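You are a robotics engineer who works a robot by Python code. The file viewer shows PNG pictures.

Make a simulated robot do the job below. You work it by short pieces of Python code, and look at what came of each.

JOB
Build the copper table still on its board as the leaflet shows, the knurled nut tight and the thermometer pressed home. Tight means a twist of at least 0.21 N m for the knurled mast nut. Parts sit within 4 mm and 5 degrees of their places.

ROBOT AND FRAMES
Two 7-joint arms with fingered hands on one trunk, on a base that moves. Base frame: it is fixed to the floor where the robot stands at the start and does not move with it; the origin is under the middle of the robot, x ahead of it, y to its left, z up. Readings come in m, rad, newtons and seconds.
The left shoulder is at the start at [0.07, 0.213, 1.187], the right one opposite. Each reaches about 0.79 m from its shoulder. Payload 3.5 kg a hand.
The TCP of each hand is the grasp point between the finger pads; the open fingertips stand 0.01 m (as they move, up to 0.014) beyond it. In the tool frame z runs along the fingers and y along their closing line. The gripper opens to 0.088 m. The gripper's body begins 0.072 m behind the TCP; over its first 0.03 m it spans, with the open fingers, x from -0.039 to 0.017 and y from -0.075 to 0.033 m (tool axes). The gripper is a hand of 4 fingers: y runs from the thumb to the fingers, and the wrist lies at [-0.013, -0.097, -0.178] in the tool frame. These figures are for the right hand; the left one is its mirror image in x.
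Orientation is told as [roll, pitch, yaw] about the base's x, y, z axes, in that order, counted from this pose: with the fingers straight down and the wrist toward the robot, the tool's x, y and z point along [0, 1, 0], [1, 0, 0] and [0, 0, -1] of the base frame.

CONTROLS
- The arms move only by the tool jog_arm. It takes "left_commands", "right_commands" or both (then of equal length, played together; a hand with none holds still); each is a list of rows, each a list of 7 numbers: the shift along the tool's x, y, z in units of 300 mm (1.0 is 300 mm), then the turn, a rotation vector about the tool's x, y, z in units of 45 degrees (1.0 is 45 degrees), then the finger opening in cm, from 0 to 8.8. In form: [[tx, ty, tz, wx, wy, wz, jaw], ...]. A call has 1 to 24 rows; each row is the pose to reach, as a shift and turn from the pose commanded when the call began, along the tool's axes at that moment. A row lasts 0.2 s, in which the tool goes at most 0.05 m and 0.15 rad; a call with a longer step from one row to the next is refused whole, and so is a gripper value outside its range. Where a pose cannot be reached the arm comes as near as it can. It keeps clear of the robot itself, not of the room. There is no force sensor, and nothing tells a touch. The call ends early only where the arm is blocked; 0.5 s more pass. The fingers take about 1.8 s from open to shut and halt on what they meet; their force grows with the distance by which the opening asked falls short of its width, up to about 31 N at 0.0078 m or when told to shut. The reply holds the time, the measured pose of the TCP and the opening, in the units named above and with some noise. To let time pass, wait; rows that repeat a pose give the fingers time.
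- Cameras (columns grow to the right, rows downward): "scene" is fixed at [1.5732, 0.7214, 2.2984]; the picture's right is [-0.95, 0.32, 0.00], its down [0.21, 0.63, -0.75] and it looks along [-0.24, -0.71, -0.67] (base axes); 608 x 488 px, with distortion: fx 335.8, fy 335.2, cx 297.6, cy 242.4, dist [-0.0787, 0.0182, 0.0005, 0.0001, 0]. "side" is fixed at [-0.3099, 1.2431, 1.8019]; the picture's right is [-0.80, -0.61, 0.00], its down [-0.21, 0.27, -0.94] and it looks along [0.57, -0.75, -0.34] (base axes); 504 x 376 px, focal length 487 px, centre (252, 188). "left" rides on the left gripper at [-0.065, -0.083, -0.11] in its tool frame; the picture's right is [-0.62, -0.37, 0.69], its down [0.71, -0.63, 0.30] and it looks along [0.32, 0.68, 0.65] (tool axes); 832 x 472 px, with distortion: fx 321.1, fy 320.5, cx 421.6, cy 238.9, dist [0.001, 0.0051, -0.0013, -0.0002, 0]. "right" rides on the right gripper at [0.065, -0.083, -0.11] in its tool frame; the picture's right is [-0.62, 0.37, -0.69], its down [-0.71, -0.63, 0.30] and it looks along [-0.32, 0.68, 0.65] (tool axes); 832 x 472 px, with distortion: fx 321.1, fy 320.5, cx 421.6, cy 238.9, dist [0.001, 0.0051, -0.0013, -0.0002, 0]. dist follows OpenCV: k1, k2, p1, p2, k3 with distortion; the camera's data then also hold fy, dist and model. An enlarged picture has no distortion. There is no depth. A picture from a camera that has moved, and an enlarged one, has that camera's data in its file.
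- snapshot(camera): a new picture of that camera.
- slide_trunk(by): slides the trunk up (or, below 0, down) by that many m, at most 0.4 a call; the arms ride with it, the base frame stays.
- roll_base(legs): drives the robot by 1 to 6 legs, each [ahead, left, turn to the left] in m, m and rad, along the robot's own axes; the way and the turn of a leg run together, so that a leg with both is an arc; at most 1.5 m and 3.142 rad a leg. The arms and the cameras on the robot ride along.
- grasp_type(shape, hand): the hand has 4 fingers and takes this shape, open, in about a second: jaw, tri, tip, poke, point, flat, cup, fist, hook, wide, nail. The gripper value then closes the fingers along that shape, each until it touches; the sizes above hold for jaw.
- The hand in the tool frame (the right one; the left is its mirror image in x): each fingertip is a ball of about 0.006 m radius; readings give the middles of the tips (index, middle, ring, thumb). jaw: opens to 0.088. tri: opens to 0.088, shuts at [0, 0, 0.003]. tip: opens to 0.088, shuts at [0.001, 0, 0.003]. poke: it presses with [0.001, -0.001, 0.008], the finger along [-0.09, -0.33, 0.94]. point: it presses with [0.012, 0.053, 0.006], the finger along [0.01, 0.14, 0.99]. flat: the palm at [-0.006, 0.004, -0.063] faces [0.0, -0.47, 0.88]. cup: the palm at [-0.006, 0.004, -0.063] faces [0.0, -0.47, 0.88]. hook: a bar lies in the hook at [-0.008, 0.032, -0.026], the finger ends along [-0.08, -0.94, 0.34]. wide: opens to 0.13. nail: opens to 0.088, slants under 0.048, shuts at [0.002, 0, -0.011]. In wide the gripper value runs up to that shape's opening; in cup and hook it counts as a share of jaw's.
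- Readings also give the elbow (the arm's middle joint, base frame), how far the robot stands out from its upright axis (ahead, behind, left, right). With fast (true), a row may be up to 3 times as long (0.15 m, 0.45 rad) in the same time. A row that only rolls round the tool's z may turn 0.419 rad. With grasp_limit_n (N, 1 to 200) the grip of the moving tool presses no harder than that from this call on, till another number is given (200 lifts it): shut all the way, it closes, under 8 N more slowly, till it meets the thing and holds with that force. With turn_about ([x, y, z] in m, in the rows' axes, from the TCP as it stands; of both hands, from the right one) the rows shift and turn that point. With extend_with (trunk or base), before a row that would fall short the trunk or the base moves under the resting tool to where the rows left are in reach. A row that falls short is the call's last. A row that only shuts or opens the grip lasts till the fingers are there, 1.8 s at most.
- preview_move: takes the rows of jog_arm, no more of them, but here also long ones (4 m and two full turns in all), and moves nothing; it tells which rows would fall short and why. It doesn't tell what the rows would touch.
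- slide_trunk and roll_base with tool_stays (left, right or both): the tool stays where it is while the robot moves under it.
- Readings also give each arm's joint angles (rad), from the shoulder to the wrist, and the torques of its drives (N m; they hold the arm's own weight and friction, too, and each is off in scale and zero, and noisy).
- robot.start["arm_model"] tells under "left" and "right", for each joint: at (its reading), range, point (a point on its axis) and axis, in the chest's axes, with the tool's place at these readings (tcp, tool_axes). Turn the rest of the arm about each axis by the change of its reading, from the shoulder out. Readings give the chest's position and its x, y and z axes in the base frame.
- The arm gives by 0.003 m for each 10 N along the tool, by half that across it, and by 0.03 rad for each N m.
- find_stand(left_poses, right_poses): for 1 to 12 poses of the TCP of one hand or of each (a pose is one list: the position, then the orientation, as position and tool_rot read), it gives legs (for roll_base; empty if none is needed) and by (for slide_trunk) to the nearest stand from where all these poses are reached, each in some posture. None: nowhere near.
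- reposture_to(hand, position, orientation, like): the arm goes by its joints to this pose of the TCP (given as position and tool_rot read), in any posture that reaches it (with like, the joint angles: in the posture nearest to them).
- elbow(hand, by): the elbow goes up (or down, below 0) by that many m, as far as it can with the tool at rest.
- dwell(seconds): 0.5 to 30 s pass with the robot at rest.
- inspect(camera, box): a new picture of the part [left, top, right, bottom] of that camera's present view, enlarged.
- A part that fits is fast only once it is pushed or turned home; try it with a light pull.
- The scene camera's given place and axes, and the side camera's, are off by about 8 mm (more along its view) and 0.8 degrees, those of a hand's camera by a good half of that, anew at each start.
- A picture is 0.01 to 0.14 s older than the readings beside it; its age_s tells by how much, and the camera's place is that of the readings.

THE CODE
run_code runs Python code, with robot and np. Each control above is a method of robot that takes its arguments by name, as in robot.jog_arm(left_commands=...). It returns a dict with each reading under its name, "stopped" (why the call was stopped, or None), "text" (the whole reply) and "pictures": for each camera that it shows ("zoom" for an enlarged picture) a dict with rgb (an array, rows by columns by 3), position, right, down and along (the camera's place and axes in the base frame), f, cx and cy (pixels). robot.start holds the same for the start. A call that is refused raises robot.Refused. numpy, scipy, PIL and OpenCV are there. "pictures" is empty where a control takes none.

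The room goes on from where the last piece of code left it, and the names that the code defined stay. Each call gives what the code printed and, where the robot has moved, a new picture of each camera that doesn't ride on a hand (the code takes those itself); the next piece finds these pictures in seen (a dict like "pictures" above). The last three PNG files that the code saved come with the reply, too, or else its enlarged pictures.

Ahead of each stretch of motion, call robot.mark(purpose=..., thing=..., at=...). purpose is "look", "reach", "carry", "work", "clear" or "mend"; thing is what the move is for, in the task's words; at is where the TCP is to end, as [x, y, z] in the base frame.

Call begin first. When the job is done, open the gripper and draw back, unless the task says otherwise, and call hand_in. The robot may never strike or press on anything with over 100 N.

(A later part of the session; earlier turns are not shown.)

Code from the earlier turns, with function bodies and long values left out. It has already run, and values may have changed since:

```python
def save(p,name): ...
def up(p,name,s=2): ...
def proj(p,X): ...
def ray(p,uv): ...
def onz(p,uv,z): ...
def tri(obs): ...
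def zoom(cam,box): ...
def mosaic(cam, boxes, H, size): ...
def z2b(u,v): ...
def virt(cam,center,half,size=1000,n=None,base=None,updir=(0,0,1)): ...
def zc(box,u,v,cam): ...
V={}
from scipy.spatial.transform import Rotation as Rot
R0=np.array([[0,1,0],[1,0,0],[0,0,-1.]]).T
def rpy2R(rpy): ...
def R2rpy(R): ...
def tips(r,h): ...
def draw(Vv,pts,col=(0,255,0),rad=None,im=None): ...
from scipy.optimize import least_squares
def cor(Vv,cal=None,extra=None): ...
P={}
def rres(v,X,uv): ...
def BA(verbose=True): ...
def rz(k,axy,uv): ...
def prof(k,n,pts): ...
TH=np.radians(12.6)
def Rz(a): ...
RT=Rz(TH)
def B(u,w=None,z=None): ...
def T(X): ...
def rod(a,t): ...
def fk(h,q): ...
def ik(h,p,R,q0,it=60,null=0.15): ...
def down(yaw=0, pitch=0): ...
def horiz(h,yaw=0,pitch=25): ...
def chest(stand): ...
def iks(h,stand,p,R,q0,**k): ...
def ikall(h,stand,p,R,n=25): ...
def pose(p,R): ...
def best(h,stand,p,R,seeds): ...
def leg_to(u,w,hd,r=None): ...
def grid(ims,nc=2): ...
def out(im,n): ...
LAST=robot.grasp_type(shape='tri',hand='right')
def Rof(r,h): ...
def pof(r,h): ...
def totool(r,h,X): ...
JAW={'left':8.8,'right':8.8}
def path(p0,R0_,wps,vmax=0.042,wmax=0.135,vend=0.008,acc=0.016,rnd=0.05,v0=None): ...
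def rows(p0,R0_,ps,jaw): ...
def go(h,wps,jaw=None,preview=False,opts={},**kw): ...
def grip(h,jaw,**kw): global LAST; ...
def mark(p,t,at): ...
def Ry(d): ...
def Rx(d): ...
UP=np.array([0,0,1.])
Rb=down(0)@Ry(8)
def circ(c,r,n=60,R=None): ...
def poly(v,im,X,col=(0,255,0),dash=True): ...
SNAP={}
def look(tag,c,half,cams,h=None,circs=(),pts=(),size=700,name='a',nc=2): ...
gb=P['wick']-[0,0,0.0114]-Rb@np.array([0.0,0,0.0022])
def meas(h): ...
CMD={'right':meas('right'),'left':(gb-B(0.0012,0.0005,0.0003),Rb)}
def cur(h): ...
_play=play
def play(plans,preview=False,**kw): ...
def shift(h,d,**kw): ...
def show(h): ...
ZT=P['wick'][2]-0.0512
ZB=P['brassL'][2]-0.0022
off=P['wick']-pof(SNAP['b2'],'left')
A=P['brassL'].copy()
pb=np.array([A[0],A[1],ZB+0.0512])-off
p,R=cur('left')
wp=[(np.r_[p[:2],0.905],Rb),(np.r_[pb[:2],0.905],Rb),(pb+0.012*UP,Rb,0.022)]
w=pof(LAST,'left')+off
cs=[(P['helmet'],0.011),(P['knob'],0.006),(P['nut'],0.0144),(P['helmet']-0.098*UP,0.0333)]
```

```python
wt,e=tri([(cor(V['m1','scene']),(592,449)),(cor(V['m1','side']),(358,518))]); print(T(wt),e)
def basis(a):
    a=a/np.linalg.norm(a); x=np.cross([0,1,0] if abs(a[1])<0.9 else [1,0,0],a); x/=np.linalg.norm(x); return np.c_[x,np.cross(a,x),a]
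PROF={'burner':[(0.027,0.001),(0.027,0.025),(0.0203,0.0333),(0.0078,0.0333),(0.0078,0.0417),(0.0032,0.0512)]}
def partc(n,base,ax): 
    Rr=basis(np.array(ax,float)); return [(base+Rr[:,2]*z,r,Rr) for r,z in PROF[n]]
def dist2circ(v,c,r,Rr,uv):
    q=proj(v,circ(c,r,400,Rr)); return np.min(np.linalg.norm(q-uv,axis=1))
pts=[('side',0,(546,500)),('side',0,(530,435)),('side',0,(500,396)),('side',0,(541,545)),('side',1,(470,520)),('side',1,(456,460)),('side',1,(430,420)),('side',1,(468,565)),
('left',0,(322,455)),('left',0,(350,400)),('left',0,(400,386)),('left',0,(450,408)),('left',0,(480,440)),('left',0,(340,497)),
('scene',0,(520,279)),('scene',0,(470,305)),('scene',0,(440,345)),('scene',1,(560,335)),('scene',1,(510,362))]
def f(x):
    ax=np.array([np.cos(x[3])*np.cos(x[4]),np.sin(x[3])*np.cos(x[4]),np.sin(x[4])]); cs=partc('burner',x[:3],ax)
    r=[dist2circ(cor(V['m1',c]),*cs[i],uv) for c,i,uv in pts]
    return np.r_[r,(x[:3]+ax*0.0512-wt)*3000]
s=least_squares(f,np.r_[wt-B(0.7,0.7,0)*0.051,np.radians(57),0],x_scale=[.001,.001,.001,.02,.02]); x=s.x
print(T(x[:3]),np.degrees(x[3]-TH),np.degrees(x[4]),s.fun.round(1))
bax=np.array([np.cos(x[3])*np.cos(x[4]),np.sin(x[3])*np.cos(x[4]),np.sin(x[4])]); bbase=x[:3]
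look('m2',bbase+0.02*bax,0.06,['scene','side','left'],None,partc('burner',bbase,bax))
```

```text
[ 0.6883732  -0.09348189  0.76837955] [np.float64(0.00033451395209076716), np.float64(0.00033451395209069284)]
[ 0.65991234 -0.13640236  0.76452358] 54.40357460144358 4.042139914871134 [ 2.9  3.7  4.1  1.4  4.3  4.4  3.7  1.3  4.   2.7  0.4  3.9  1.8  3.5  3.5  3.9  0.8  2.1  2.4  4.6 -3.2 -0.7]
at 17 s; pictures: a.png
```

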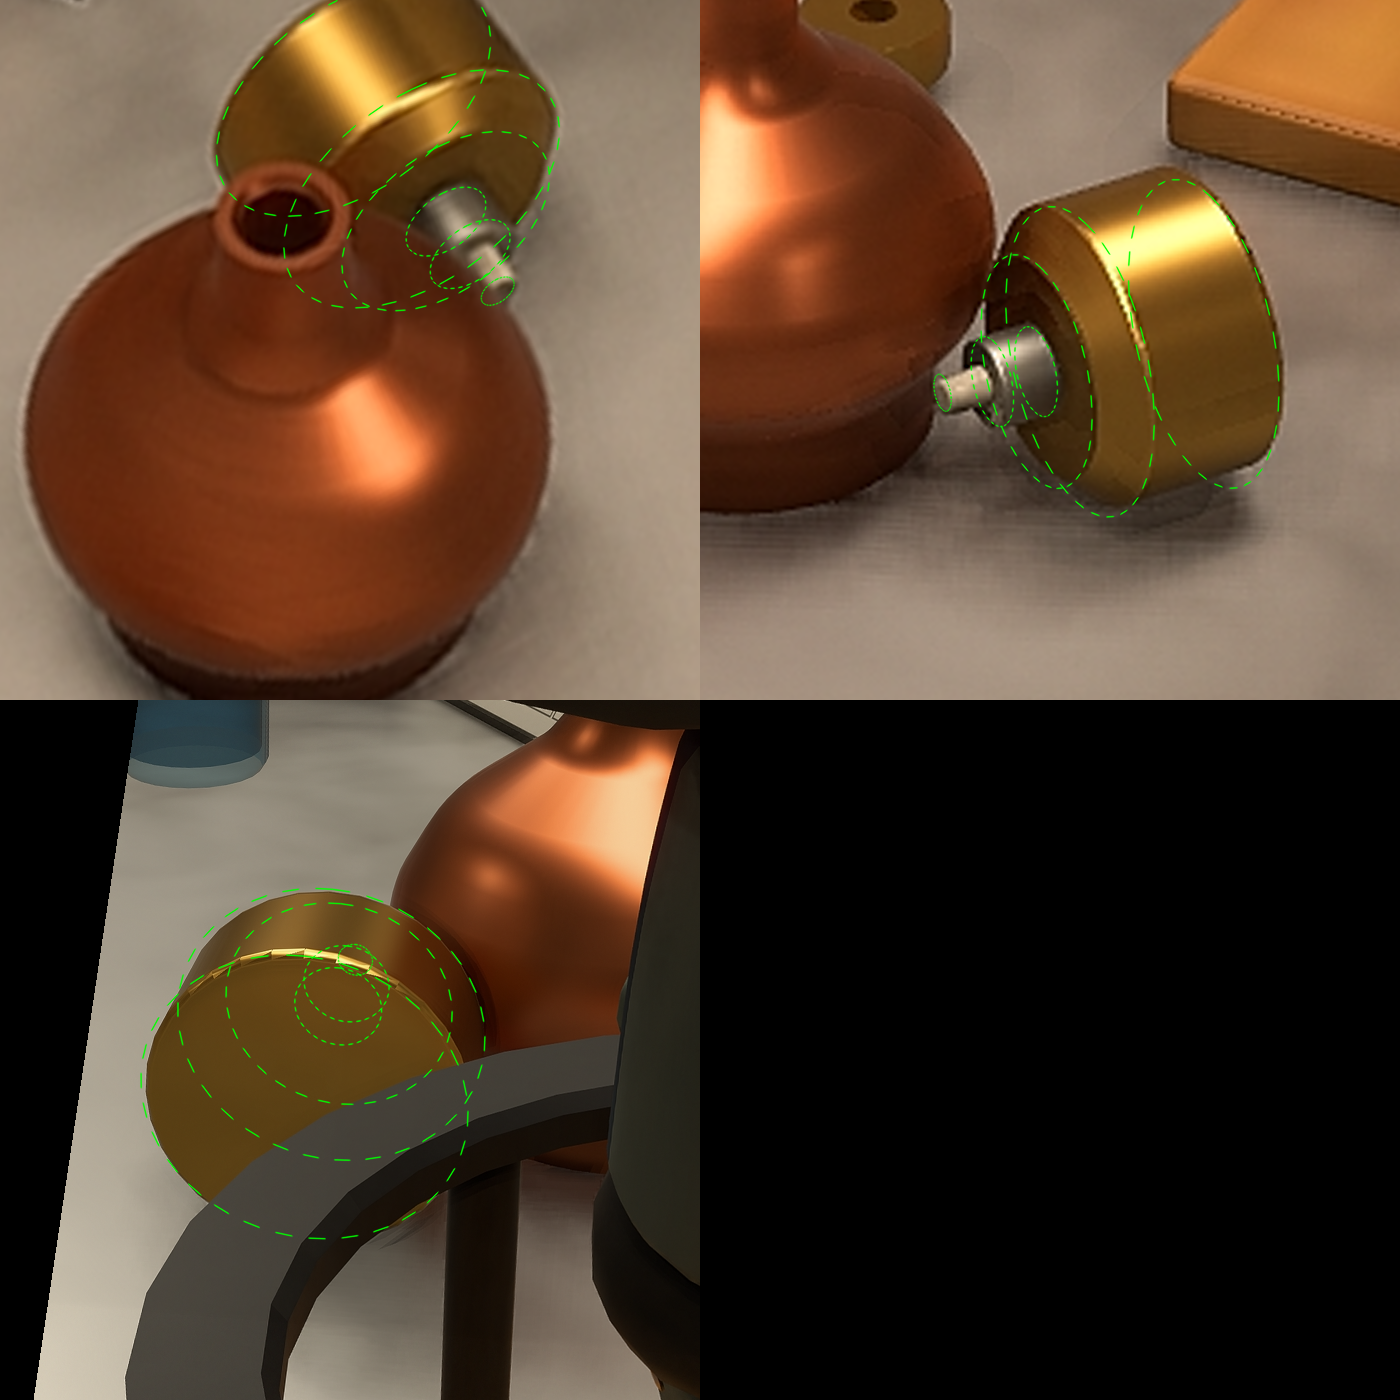

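```python
for k in ['b2','b3','b4']: print(k,np.round(np.array(SNAP[k]['left_fingertips'])*1000,1).tolist(),SNAP[k]['left_gripper_width'])
def f2(x): return f(np.r_[x[0],x[1],ZT+0.027,x[2],0])
s=least_squares(f2,np.r_[B(0.6615,-0.137,0)[:2],np.radians(58)+TH],x_scale=[.001,.001,.02],diff_step=1e-4,loss='soft_l1'); x=s.x
bax=np.array([np.cos(x[2]),np.sin(x[2]),0]); bbase=np.r_[x[:2],ZT+0.027]; print(T(bbase),np.degrees(x[2]-TH),s.fun.round(1))
ims=[]
for c in ['scene','side','left']:
    cv=cor(V['m2',c]); im=cv['rgb'].copy()
    for cc in partc('burner',bbase,bax): poly(cv,im,circ(cc[0],cc[1],R=cc[2]))
    ims.append(im)
out(grid(ims),'a')
```

```text
b2 [[-0.3, 12.5, 2.3], [7.1, -2.7, -41.2], [20.9, -5.8, -48.1], [0.0, -11.3, 2.4]] 0.0139
b3 [[-0.4, 11.0, 2.9], [7.5, -1.3, -49.6], [20.7, -5.4, -54.2], [0.0, -11.3, 2.4]] 0.0122
b4 [[-1.2, 3.1, 2.9], [7.5, -1.3, -49.6], [20.7, -3.7, -54.8], [3.7, -2.4, 2.0]] 0.0
[ 0.65845461 -0.1355447   0.76812334] 52.64706259194653 [ 3.   4.1  0.4  0.9  2.5  1.3  3.1  1.7  7.5 16.4 13.1 10.2  0.4  2.   1.   2.9  0.8  1.   1.2  4.2 -3.2 -0.8]
at 17 s; pictures: a.png
```

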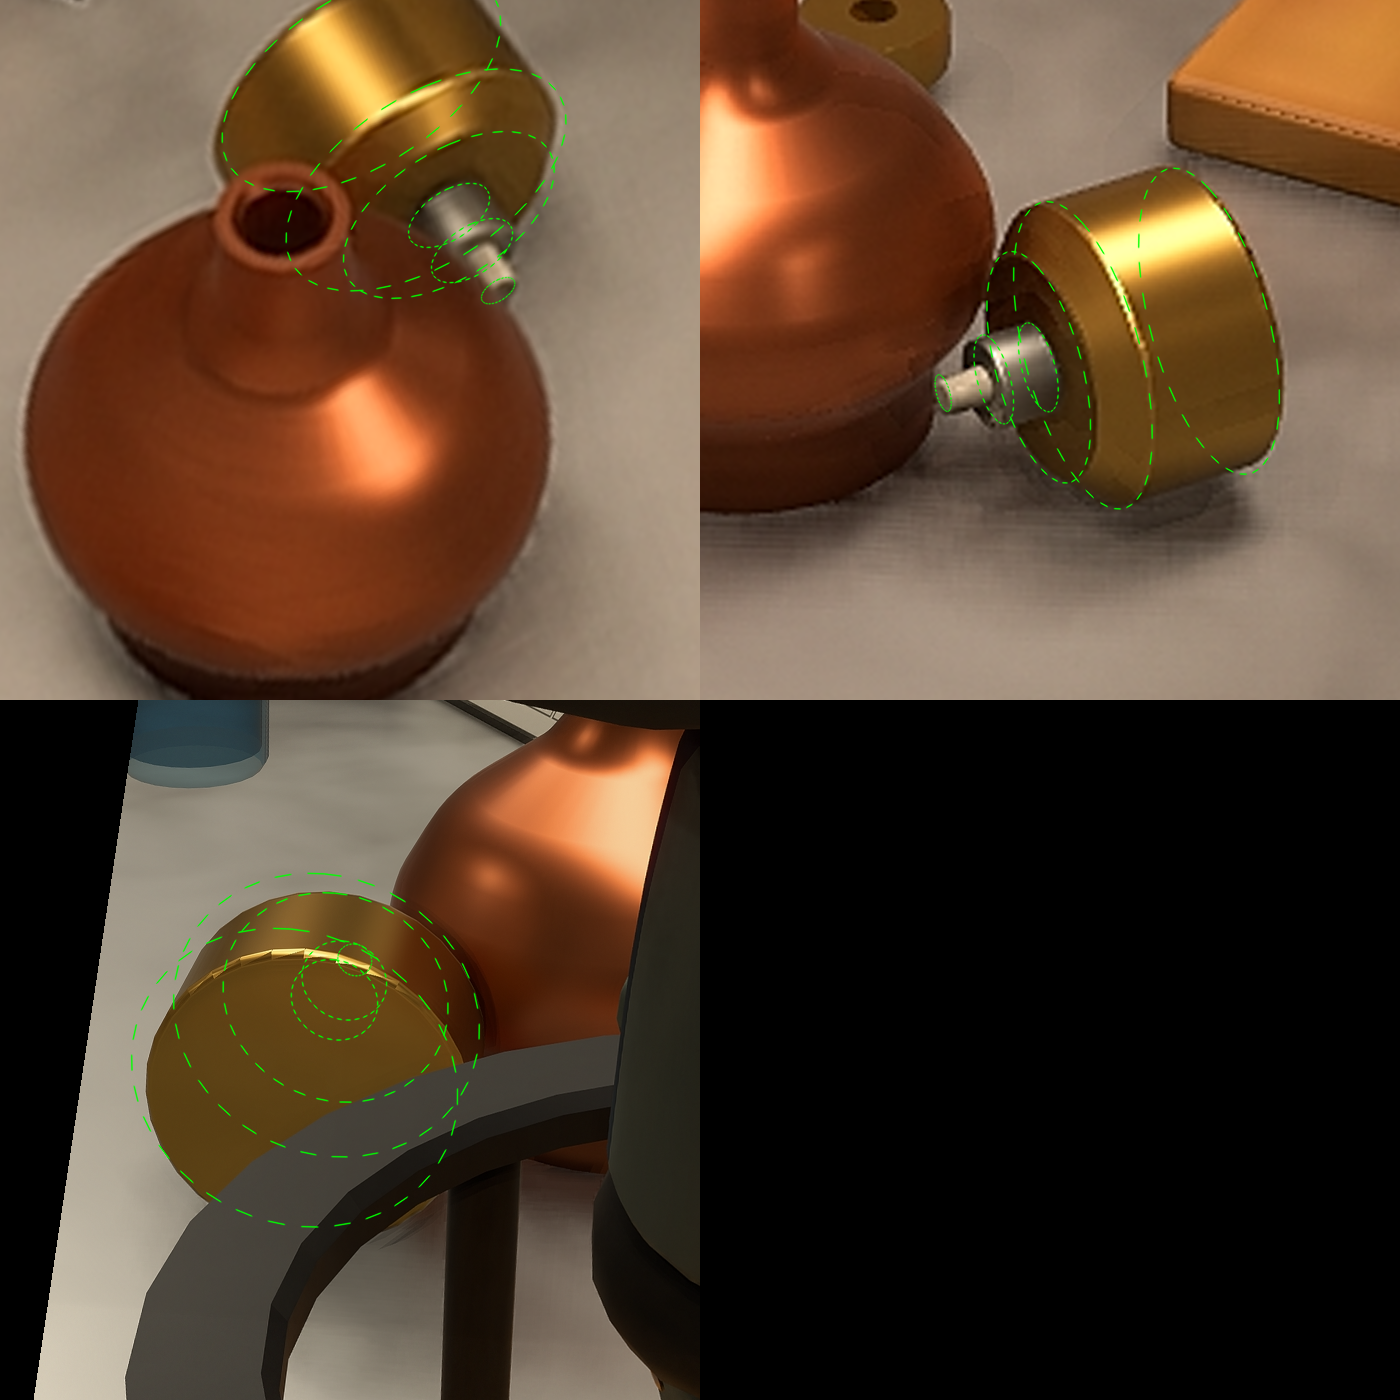

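```python
bbase=B(0.660,-0.1365,0.767); bang=55.; bax=B(np.cos(np.radians(bang)),np.sin(np.radians(bang)),0); blat=np.cross(UP,bax)
E=np.r_[bbase[:2],ZT]
Rt=down(bang)
def tipat(a,h,lat=0.002): return E+bax*a+UP*h+blat*lat-Rt@np.array([0,0.031,0.003])
p,R=cur('left')
wp=[(np.r_[p[:2],0.875],R),(tipat(0.043,0.125),Rt)]
go('left',wp,preview=True,rnd=0.025)
mark('mend','burner',tipat(0.043,0.042))
go('left',wp,rnd=0.025,vmax=0.035,acc=0.012)
LAST=robot.grasp_type(shape='tri',hand='left'); JAW['left']=8.8
go('left',[(tipat(0.043,0.07),Rt)],jaw=5.0,vmax=0.015,vend=0.005,acc=0.006)
print(LAST['left_fingertips'])
look('m3',bbase+0.03*bax+0.02*UP,0.07,['scene','side','left'],'left',partc('burner',bbase,bax))
```

```text
11 rows; every row is in reach
left fingertips at the last pose, as now bent (base frame): [[0.678, 0.025, 0.867], [0.669, 0.023, 0.919], [0.655, 0.027, 0.925], [0.672, 0.022, 0.868]]
["left joints allow a turn about the tool's z of: [5.061, -3.142]"]
left t 19.5 T [ 0.6646 -0.1254  0.8693] rpy [ 0.3 -0.1 55. ] w 0.0 q [1.913, 0.209, 0.689, 1.709, 1.213, 0.211, 0.831] tq [21.43, 1.41, 1.81, -0.81, 0.62, 0.44, 0.08] stop None
  meas-cmd mm [-0.6  0.1  0.2] deg [ 0.29  0.22 -0.05]
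["left joints allow a turn about the tool's z of: [5.061, -1.047]"]
left t 21.9 T [ 0.6644 -0.1244  0.8152] rpy [ 0.3 -0.1 55. ] w 0.0456 q [1.773, 0.164, 0.639, 1.602, 1.143, 0.272, 0.834] tq [21.41, 0.29, 1.94, -0.52, 0.69, 0.41, 0.11] stop None
  meas-cmd mm [-0.9  1.1  1.1] deg [ 0.29  0.22 -0.05]
[[-0.0069, 0.029, 0.0035], [0.0074, 0.0294, 0.0037], [0.0212, -0.0061, -0.0462], [0.0007, -0.0274, 0.0031]]
at 22 s; pictures: scene, side, a.png
```

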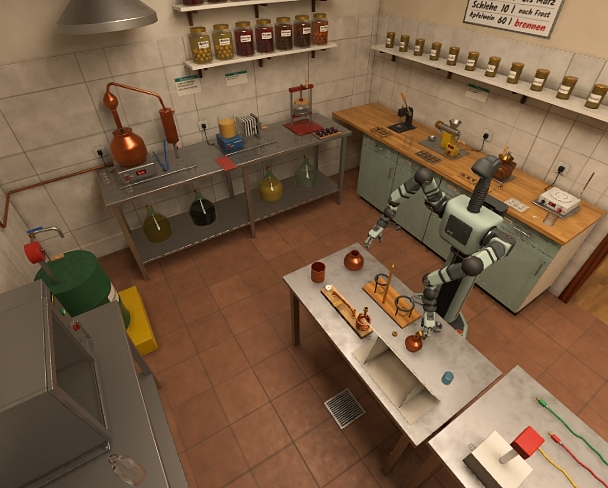

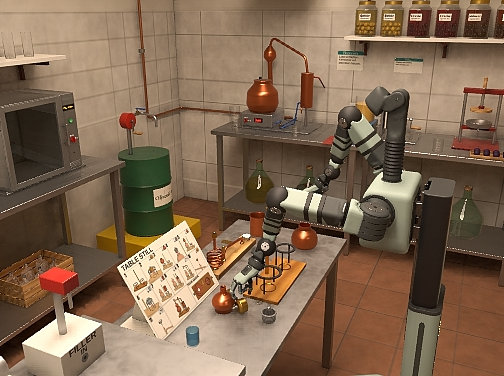

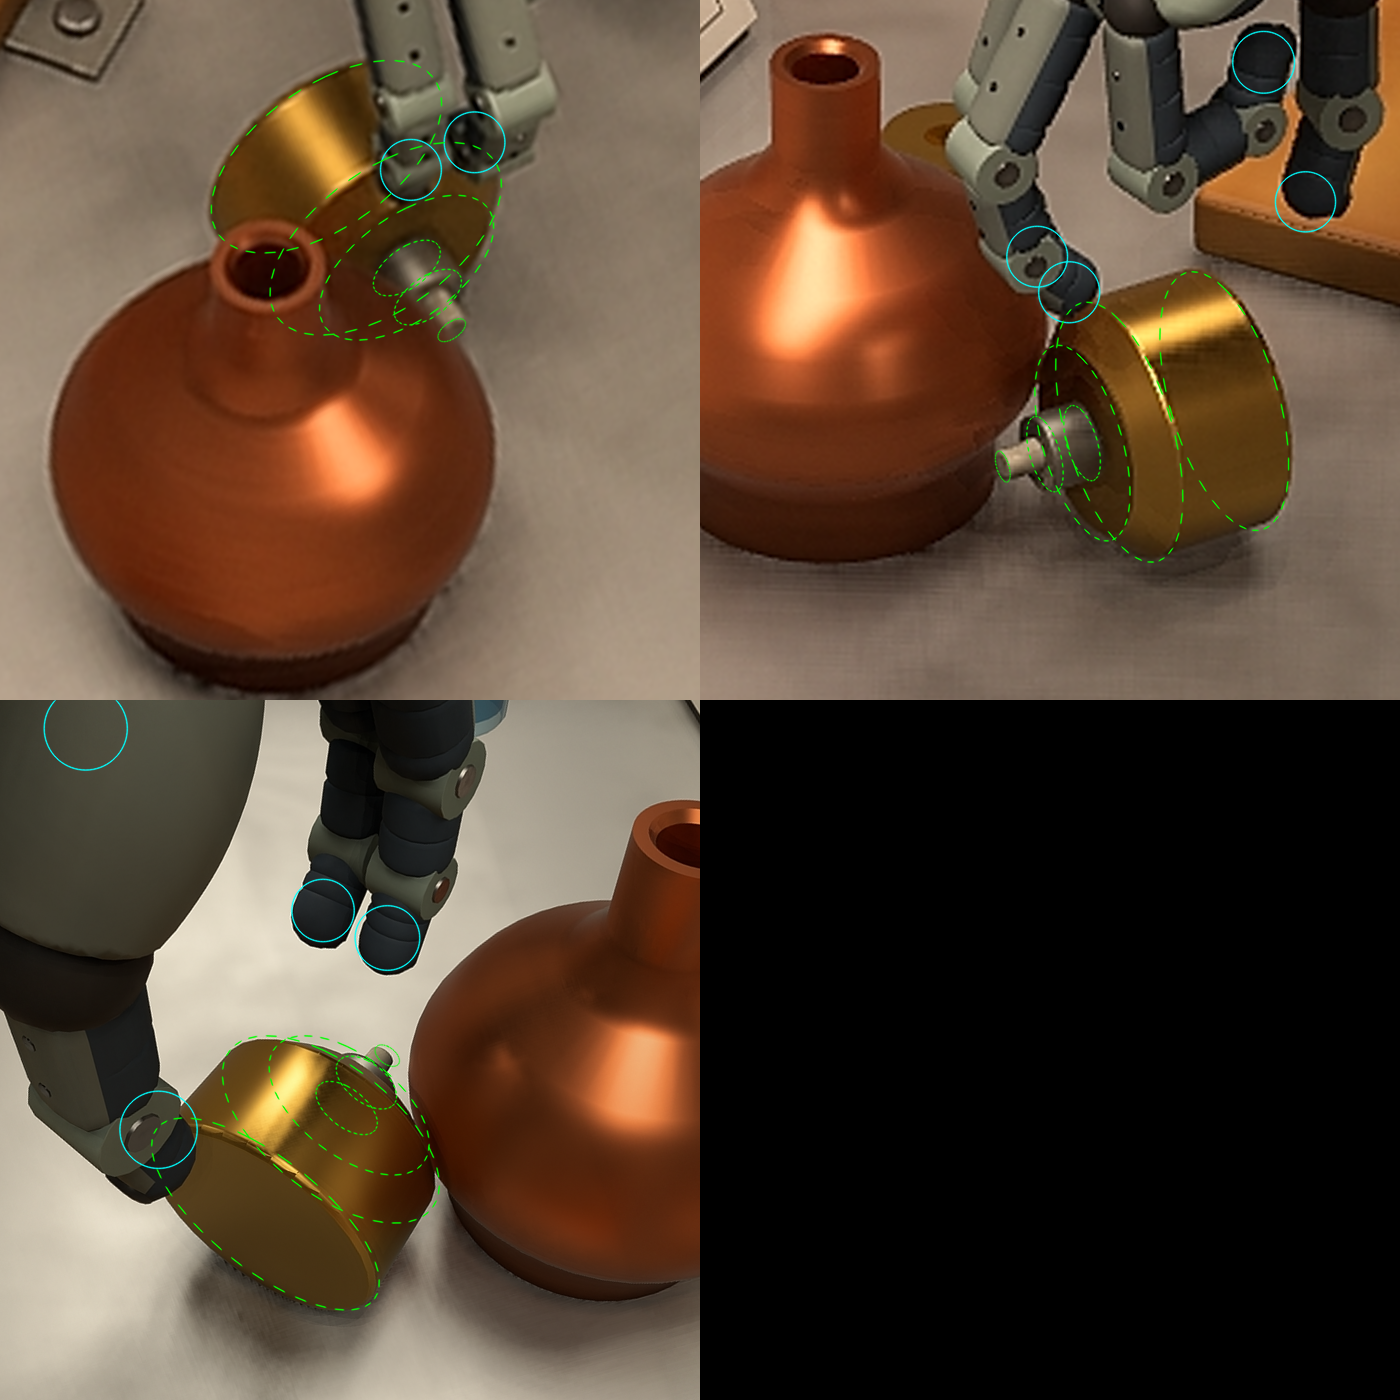

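```python
def tipat(a,h,lat=0.001): return E+bax*a+UP*h+blat*lat-Rt@np.array([0,0.029,0.0035])
def arc(t,a0=0.0385,h0=0.042):
    t=np.radians(t); return tipat(a0*np.cos(t)-h0*np.sin(t),a0*np.sin(t)+h0*np.cos(t)-0.001)
ps=path(*cur('left'),[(tipat(0.0425,0.041),Rt)],vmax=0.012,vend=0.005,acc=0.006)
ps+=[(arc(t),Rt) for t in [0,4,10,17,24,31,38,43,45]]
mark('mend','burner',arc(90))
play({'left':(ps,5.0)})
print(LAST['left_fingertips'])
look('m4',E-0.005*bax+0.035*UP,0.07,['scene','side','left'],'left')
```

```text
["left joints allow a turn about the tool's z of: [4.887, -3.142]"]
left t 24.8 T [ 0.6414 -0.1606  0.802 ] rpy [ 0.3 -0.2 54.9] w 0.05 q [1.726, 0.073, 0.672, 1.63, 1.206, 0.279, 0.969] tq [21.33, 0.67, 1.81, -0.48, 0.79, 0.25, 0.1] stop None
  meas-cmd mm [0.3 1.1 1.5] deg [ 0.39  0.15 -0.1 ]
[[-0.0067, 0.0314, 0.0038], [0.0067, 0.0314, 0.003], [0.0212, -0.0059, -0.0461], [0.0002, -0.0313, 0.0025]]
at 25 s; pictures: scene, side, a.png
```

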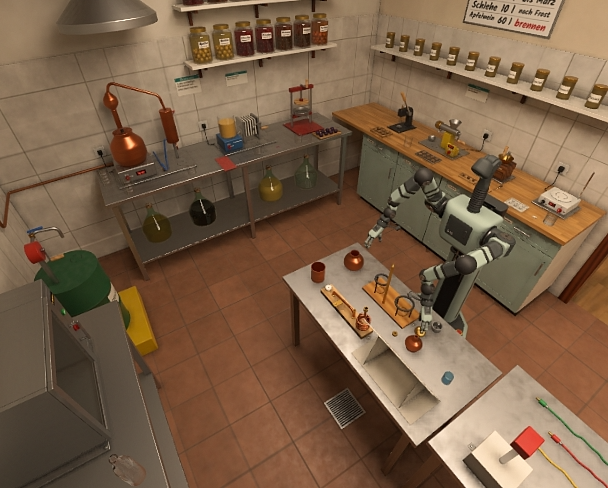

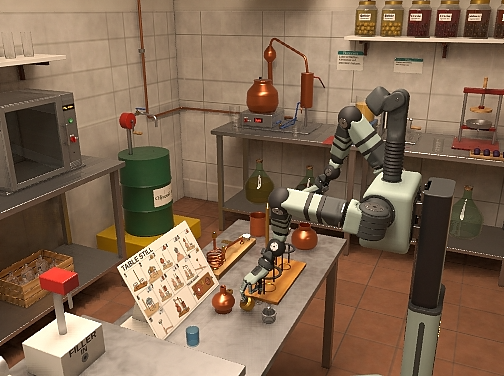

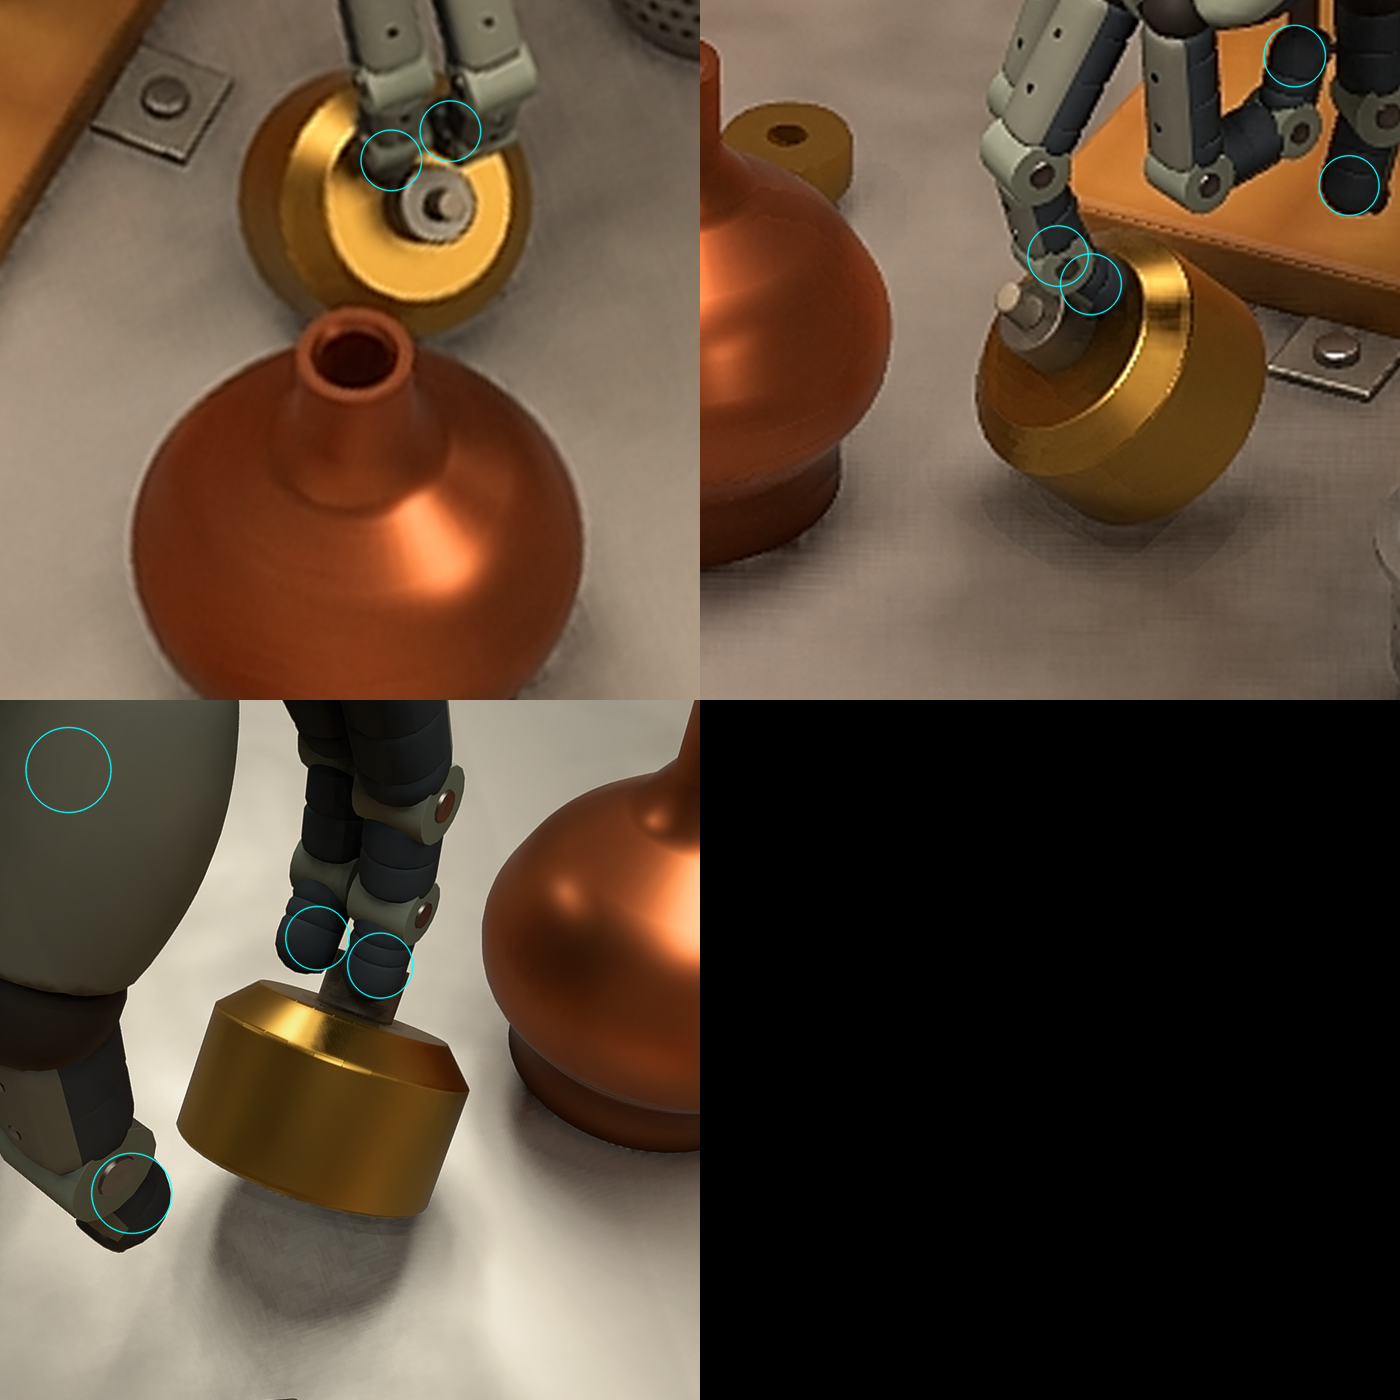

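```python
ps=[(arc(t)+(-0.0025*bax+0.002*UP)*min(1,(t-45)/30),Rt) for t in [49,56,64,72,79,85,90]]
ps+=[(ps[-1][0]-0.003*bax+0.003*UP,Rt)]
play({'left':(ps,5.0)})
look('m5',E-0.027*bax+0.035*UP,0.06,['scene','side','left'],'left',partc('burner',E-0.027*bax,UP))
```

```text
["left joints allow a turn about the tool's z of: [4.887, -2.793]"]
left t 26.9 T [ 0.6162 -0.1987  0.788 ] rpy [ 0.3 -0.2 54.9] w 0.0506 q [1.693, -0.054, 0.672, 1.648, 1.239, 0.246, 1.115] tq [20.34, 1.01, 1.79, -0.44, 0.82, 0.37, 0.18] stop None
  meas-cmd mm [ 0.9 -0.1  0.9] deg [ 0.39  0.15 -0.1 ]
at 27 s; pictures: scene, side, a.png
```

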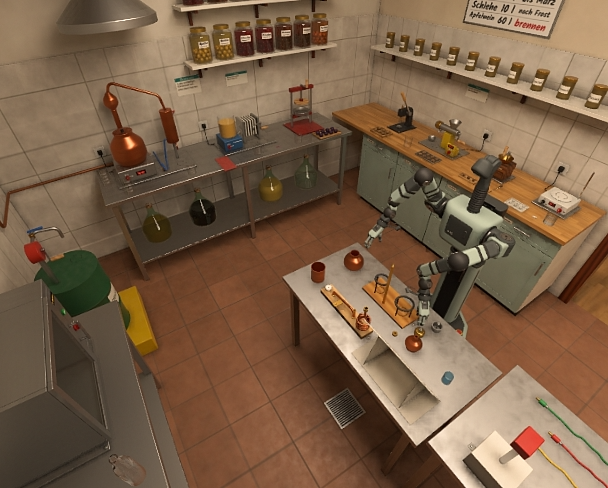

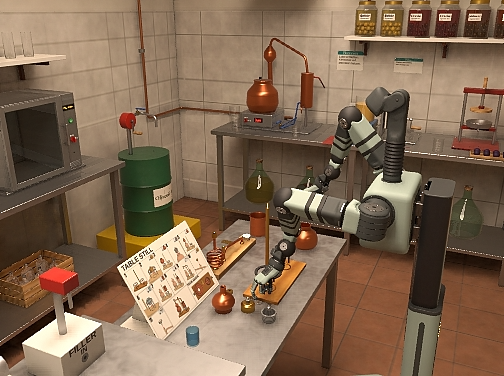

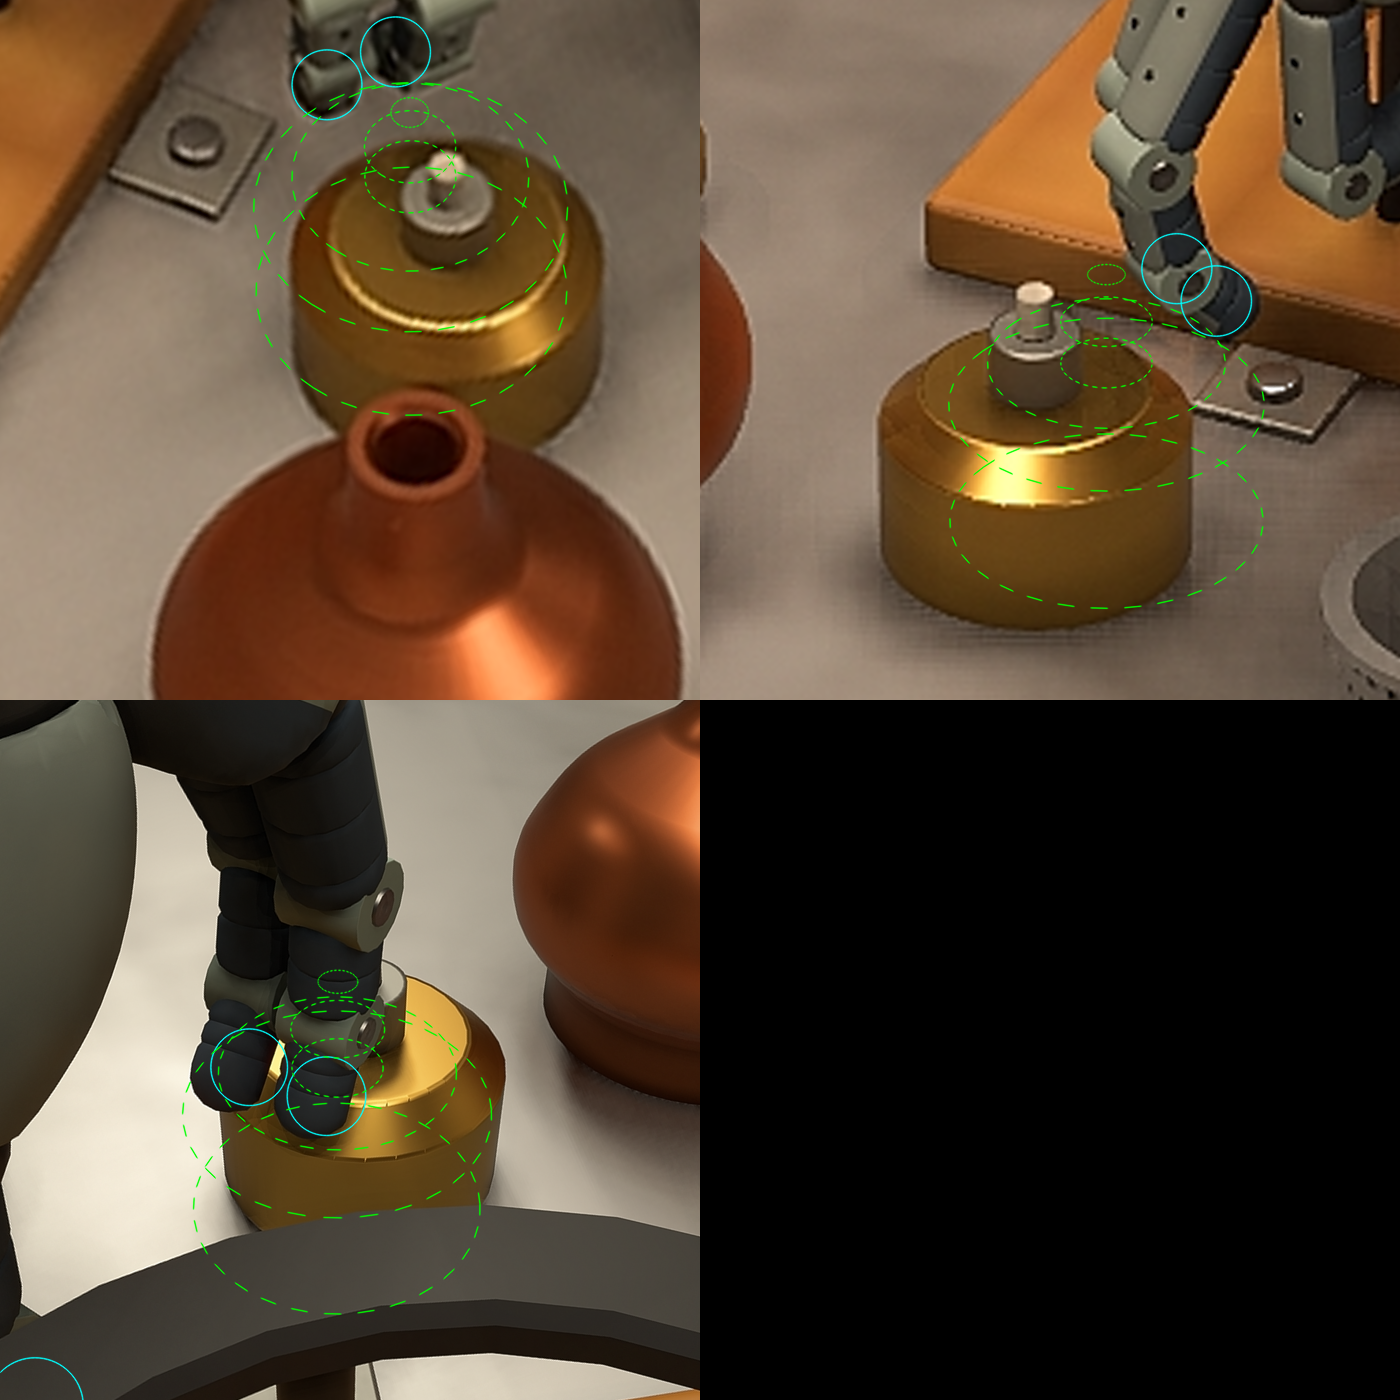

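```python
w2,e=tri([(cor(V['m5','scene']),(446,165)),(cor(V['m5','side']),(335,294))]); print(T(w2),e)
w2[2]=P['wick'][2]; bb=w2-0.0512*UP
Rb=down(25)
gb=bb+UP*(0.039+0.003)
p,R=cur('left')
mark('mend','burner',gb)
go('left',[(p+0.026*UP,R),(gb+0.031*UP,Rb),(gb+0.012*UP,Rb,0.008)],jaw=[5,5,5]+[2.8]*30,vmax=0.02,vend=0.004,acc=0.008,rnd=[0.015,0.01]) if False else None
ps=path(p,R,[(p+0.026*UP,R),(gb+0.031*UP,Rb),(gb+0.012*UP,Rb,0.008)],vmax=0.02,wmax=0.12,vend=0.004,acc=0.008,rnd=[0.015,0.01])
play({'left':(ps,[5.0]*3+[2.8]*(len(ps)-3))})
print(LAST['left_fingertips'])
look('m6',w2,0.05,['scene','side','left'],'left',partc('burner',bb,UP))
```

```text
[ 0.65246692 -0.1476696   0.7926944 ] [np.float64(0.0002338477309526314), np.float64(0.00023384773095271242)]
["left joints allow a turn about the tool's z of: [4.538, -1.571]"]
left t 28.9 T [ 0.6512 -0.1469  0.7951] rpy [ 0.2 -0.1 24.9] w 0.0268 q [1.855, 0.148, 0.412, 1.82, 0.71, 0.541, 0.459] tq [20.17, 0.01, 1.35, -0.51, 0.45, 0.51, 0.15] stop None
  meas-cmd mm [-1.2  0.8 -0. ] deg [ 0.26 -0.01 -0.13]
[[-0.0076, 0.0188, 0.0032], [0.007, 0.0201, 0.0045], [0.0217, -0.0064, -0.0473], [-0.0009, -0.0195, 0.0028]]
at 29 s; pictures: scene, side, a.png
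```

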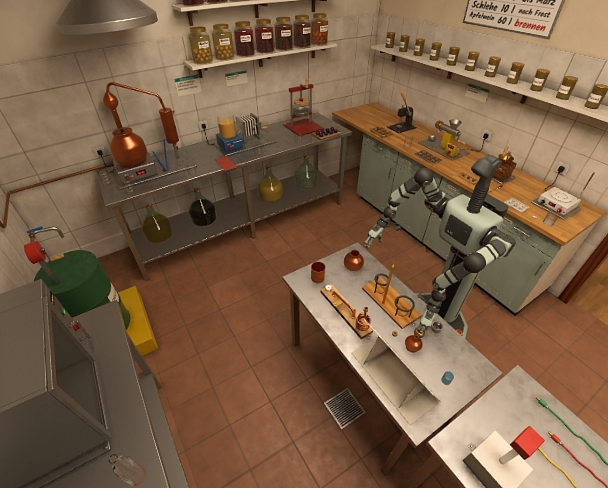

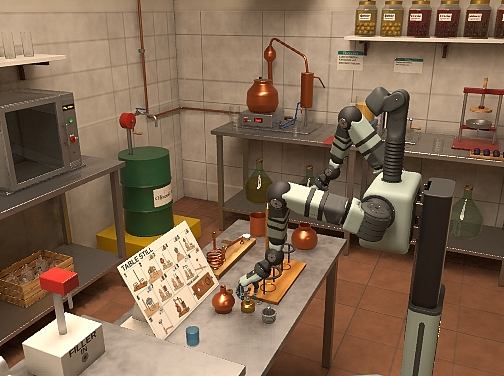

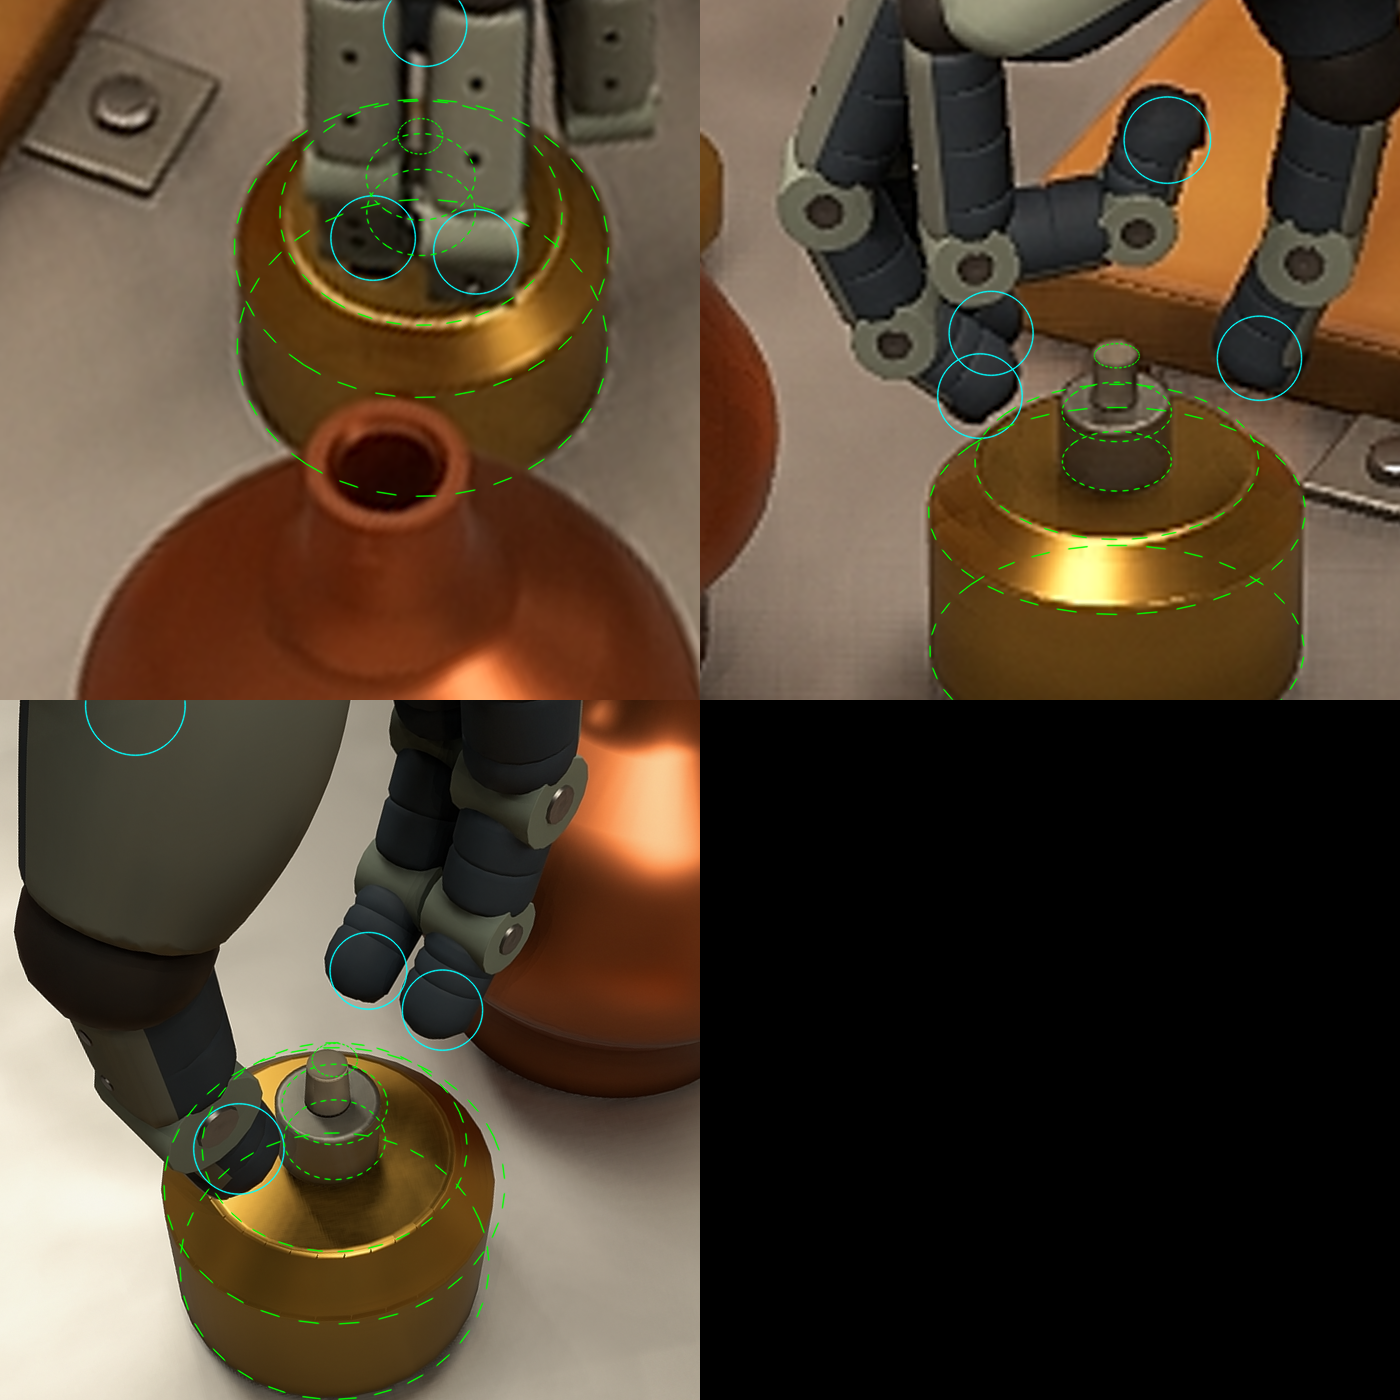

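```python
shift('left',-0.013*UP,vmax=0.008,vend=0.003,acc=0.004)
grip('left',0,grasp_limit_n=12)
look('m7',w2,0.05,['side','left'],'left',partc('burner',bb,UP),name='a')
mark('carry','burner',[A[0],A[1],0.80])
shift('left',0.006*UP,vmax=0.004,vend=0.002,acc=0.003)
print(LAST['left_fingertips'])
d=pof(LAST,'left')-pof(SNAP['m7'],'left')
look('m8',w2,0.05,['scene','side','left'],'left',partc('burner',bb+d,UP),name='b')
```

```text
["left joints allow a turn about the tool's z of: [4.538, -1.571]"]
left t 29.8 T [ 0.653  -0.1473  0.7829] rpy [ 0.  -0.1 24.9] w 0.0268 q [1.813, 0.14, 0.405, 1.784, 0.696, 0.55, 0.454] tq [19.98, -0.33, 1.3, -0.29, 0.34, 0.44, 0.13] stop None
  meas-cmd mm [0.5 0.4 0.8] deg [ 0.02 -0.05 -0.07]
left t 30.9 T [ 0.6526 -0.1461  0.7826] rpy [ 0.  -0.2 24.9] w 0.0079 q [1.815, 0.14, 0.405, 1.784, 0.696, 0.55, 0.454] tq [17.93, 0.54, 0.97, -0.5, 0.16, 0.25, 0.05] stop None
[[-7.0, 9.0, 3.7], [7.1, 8.7, 4.5], [21.7, -6.4, -47.3], [0.0, -15.1, 4.1]]
["left joints allow a turn about the tool's z of: [4.538, -1.571]"]
left t 31.8 T [ 0.6518 -0.1476  0.7892] rpy [ 0.  -0.1 24.9] w 0.0094 q [1.833, 0.143, 0.408, 1.801, 0.703, 0.546, 0.459] tq [21.15, 0.63, 1.21, -0.4, 0.4, 0.48, 0.13] stop None
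  meas-cmd mm [-0.7  0.   1.1] deg [ 0.02 -0.05 -0.07]
[[-0.0084, 0.0101, 0.0026], [0.0089, 0.0106, 0.004], [0.0211, -0.0055, -0.0514], [-0.0006, -0.0116, 0.0018]]
at 32 s; pictures: scene, side, a.png, b.png
```

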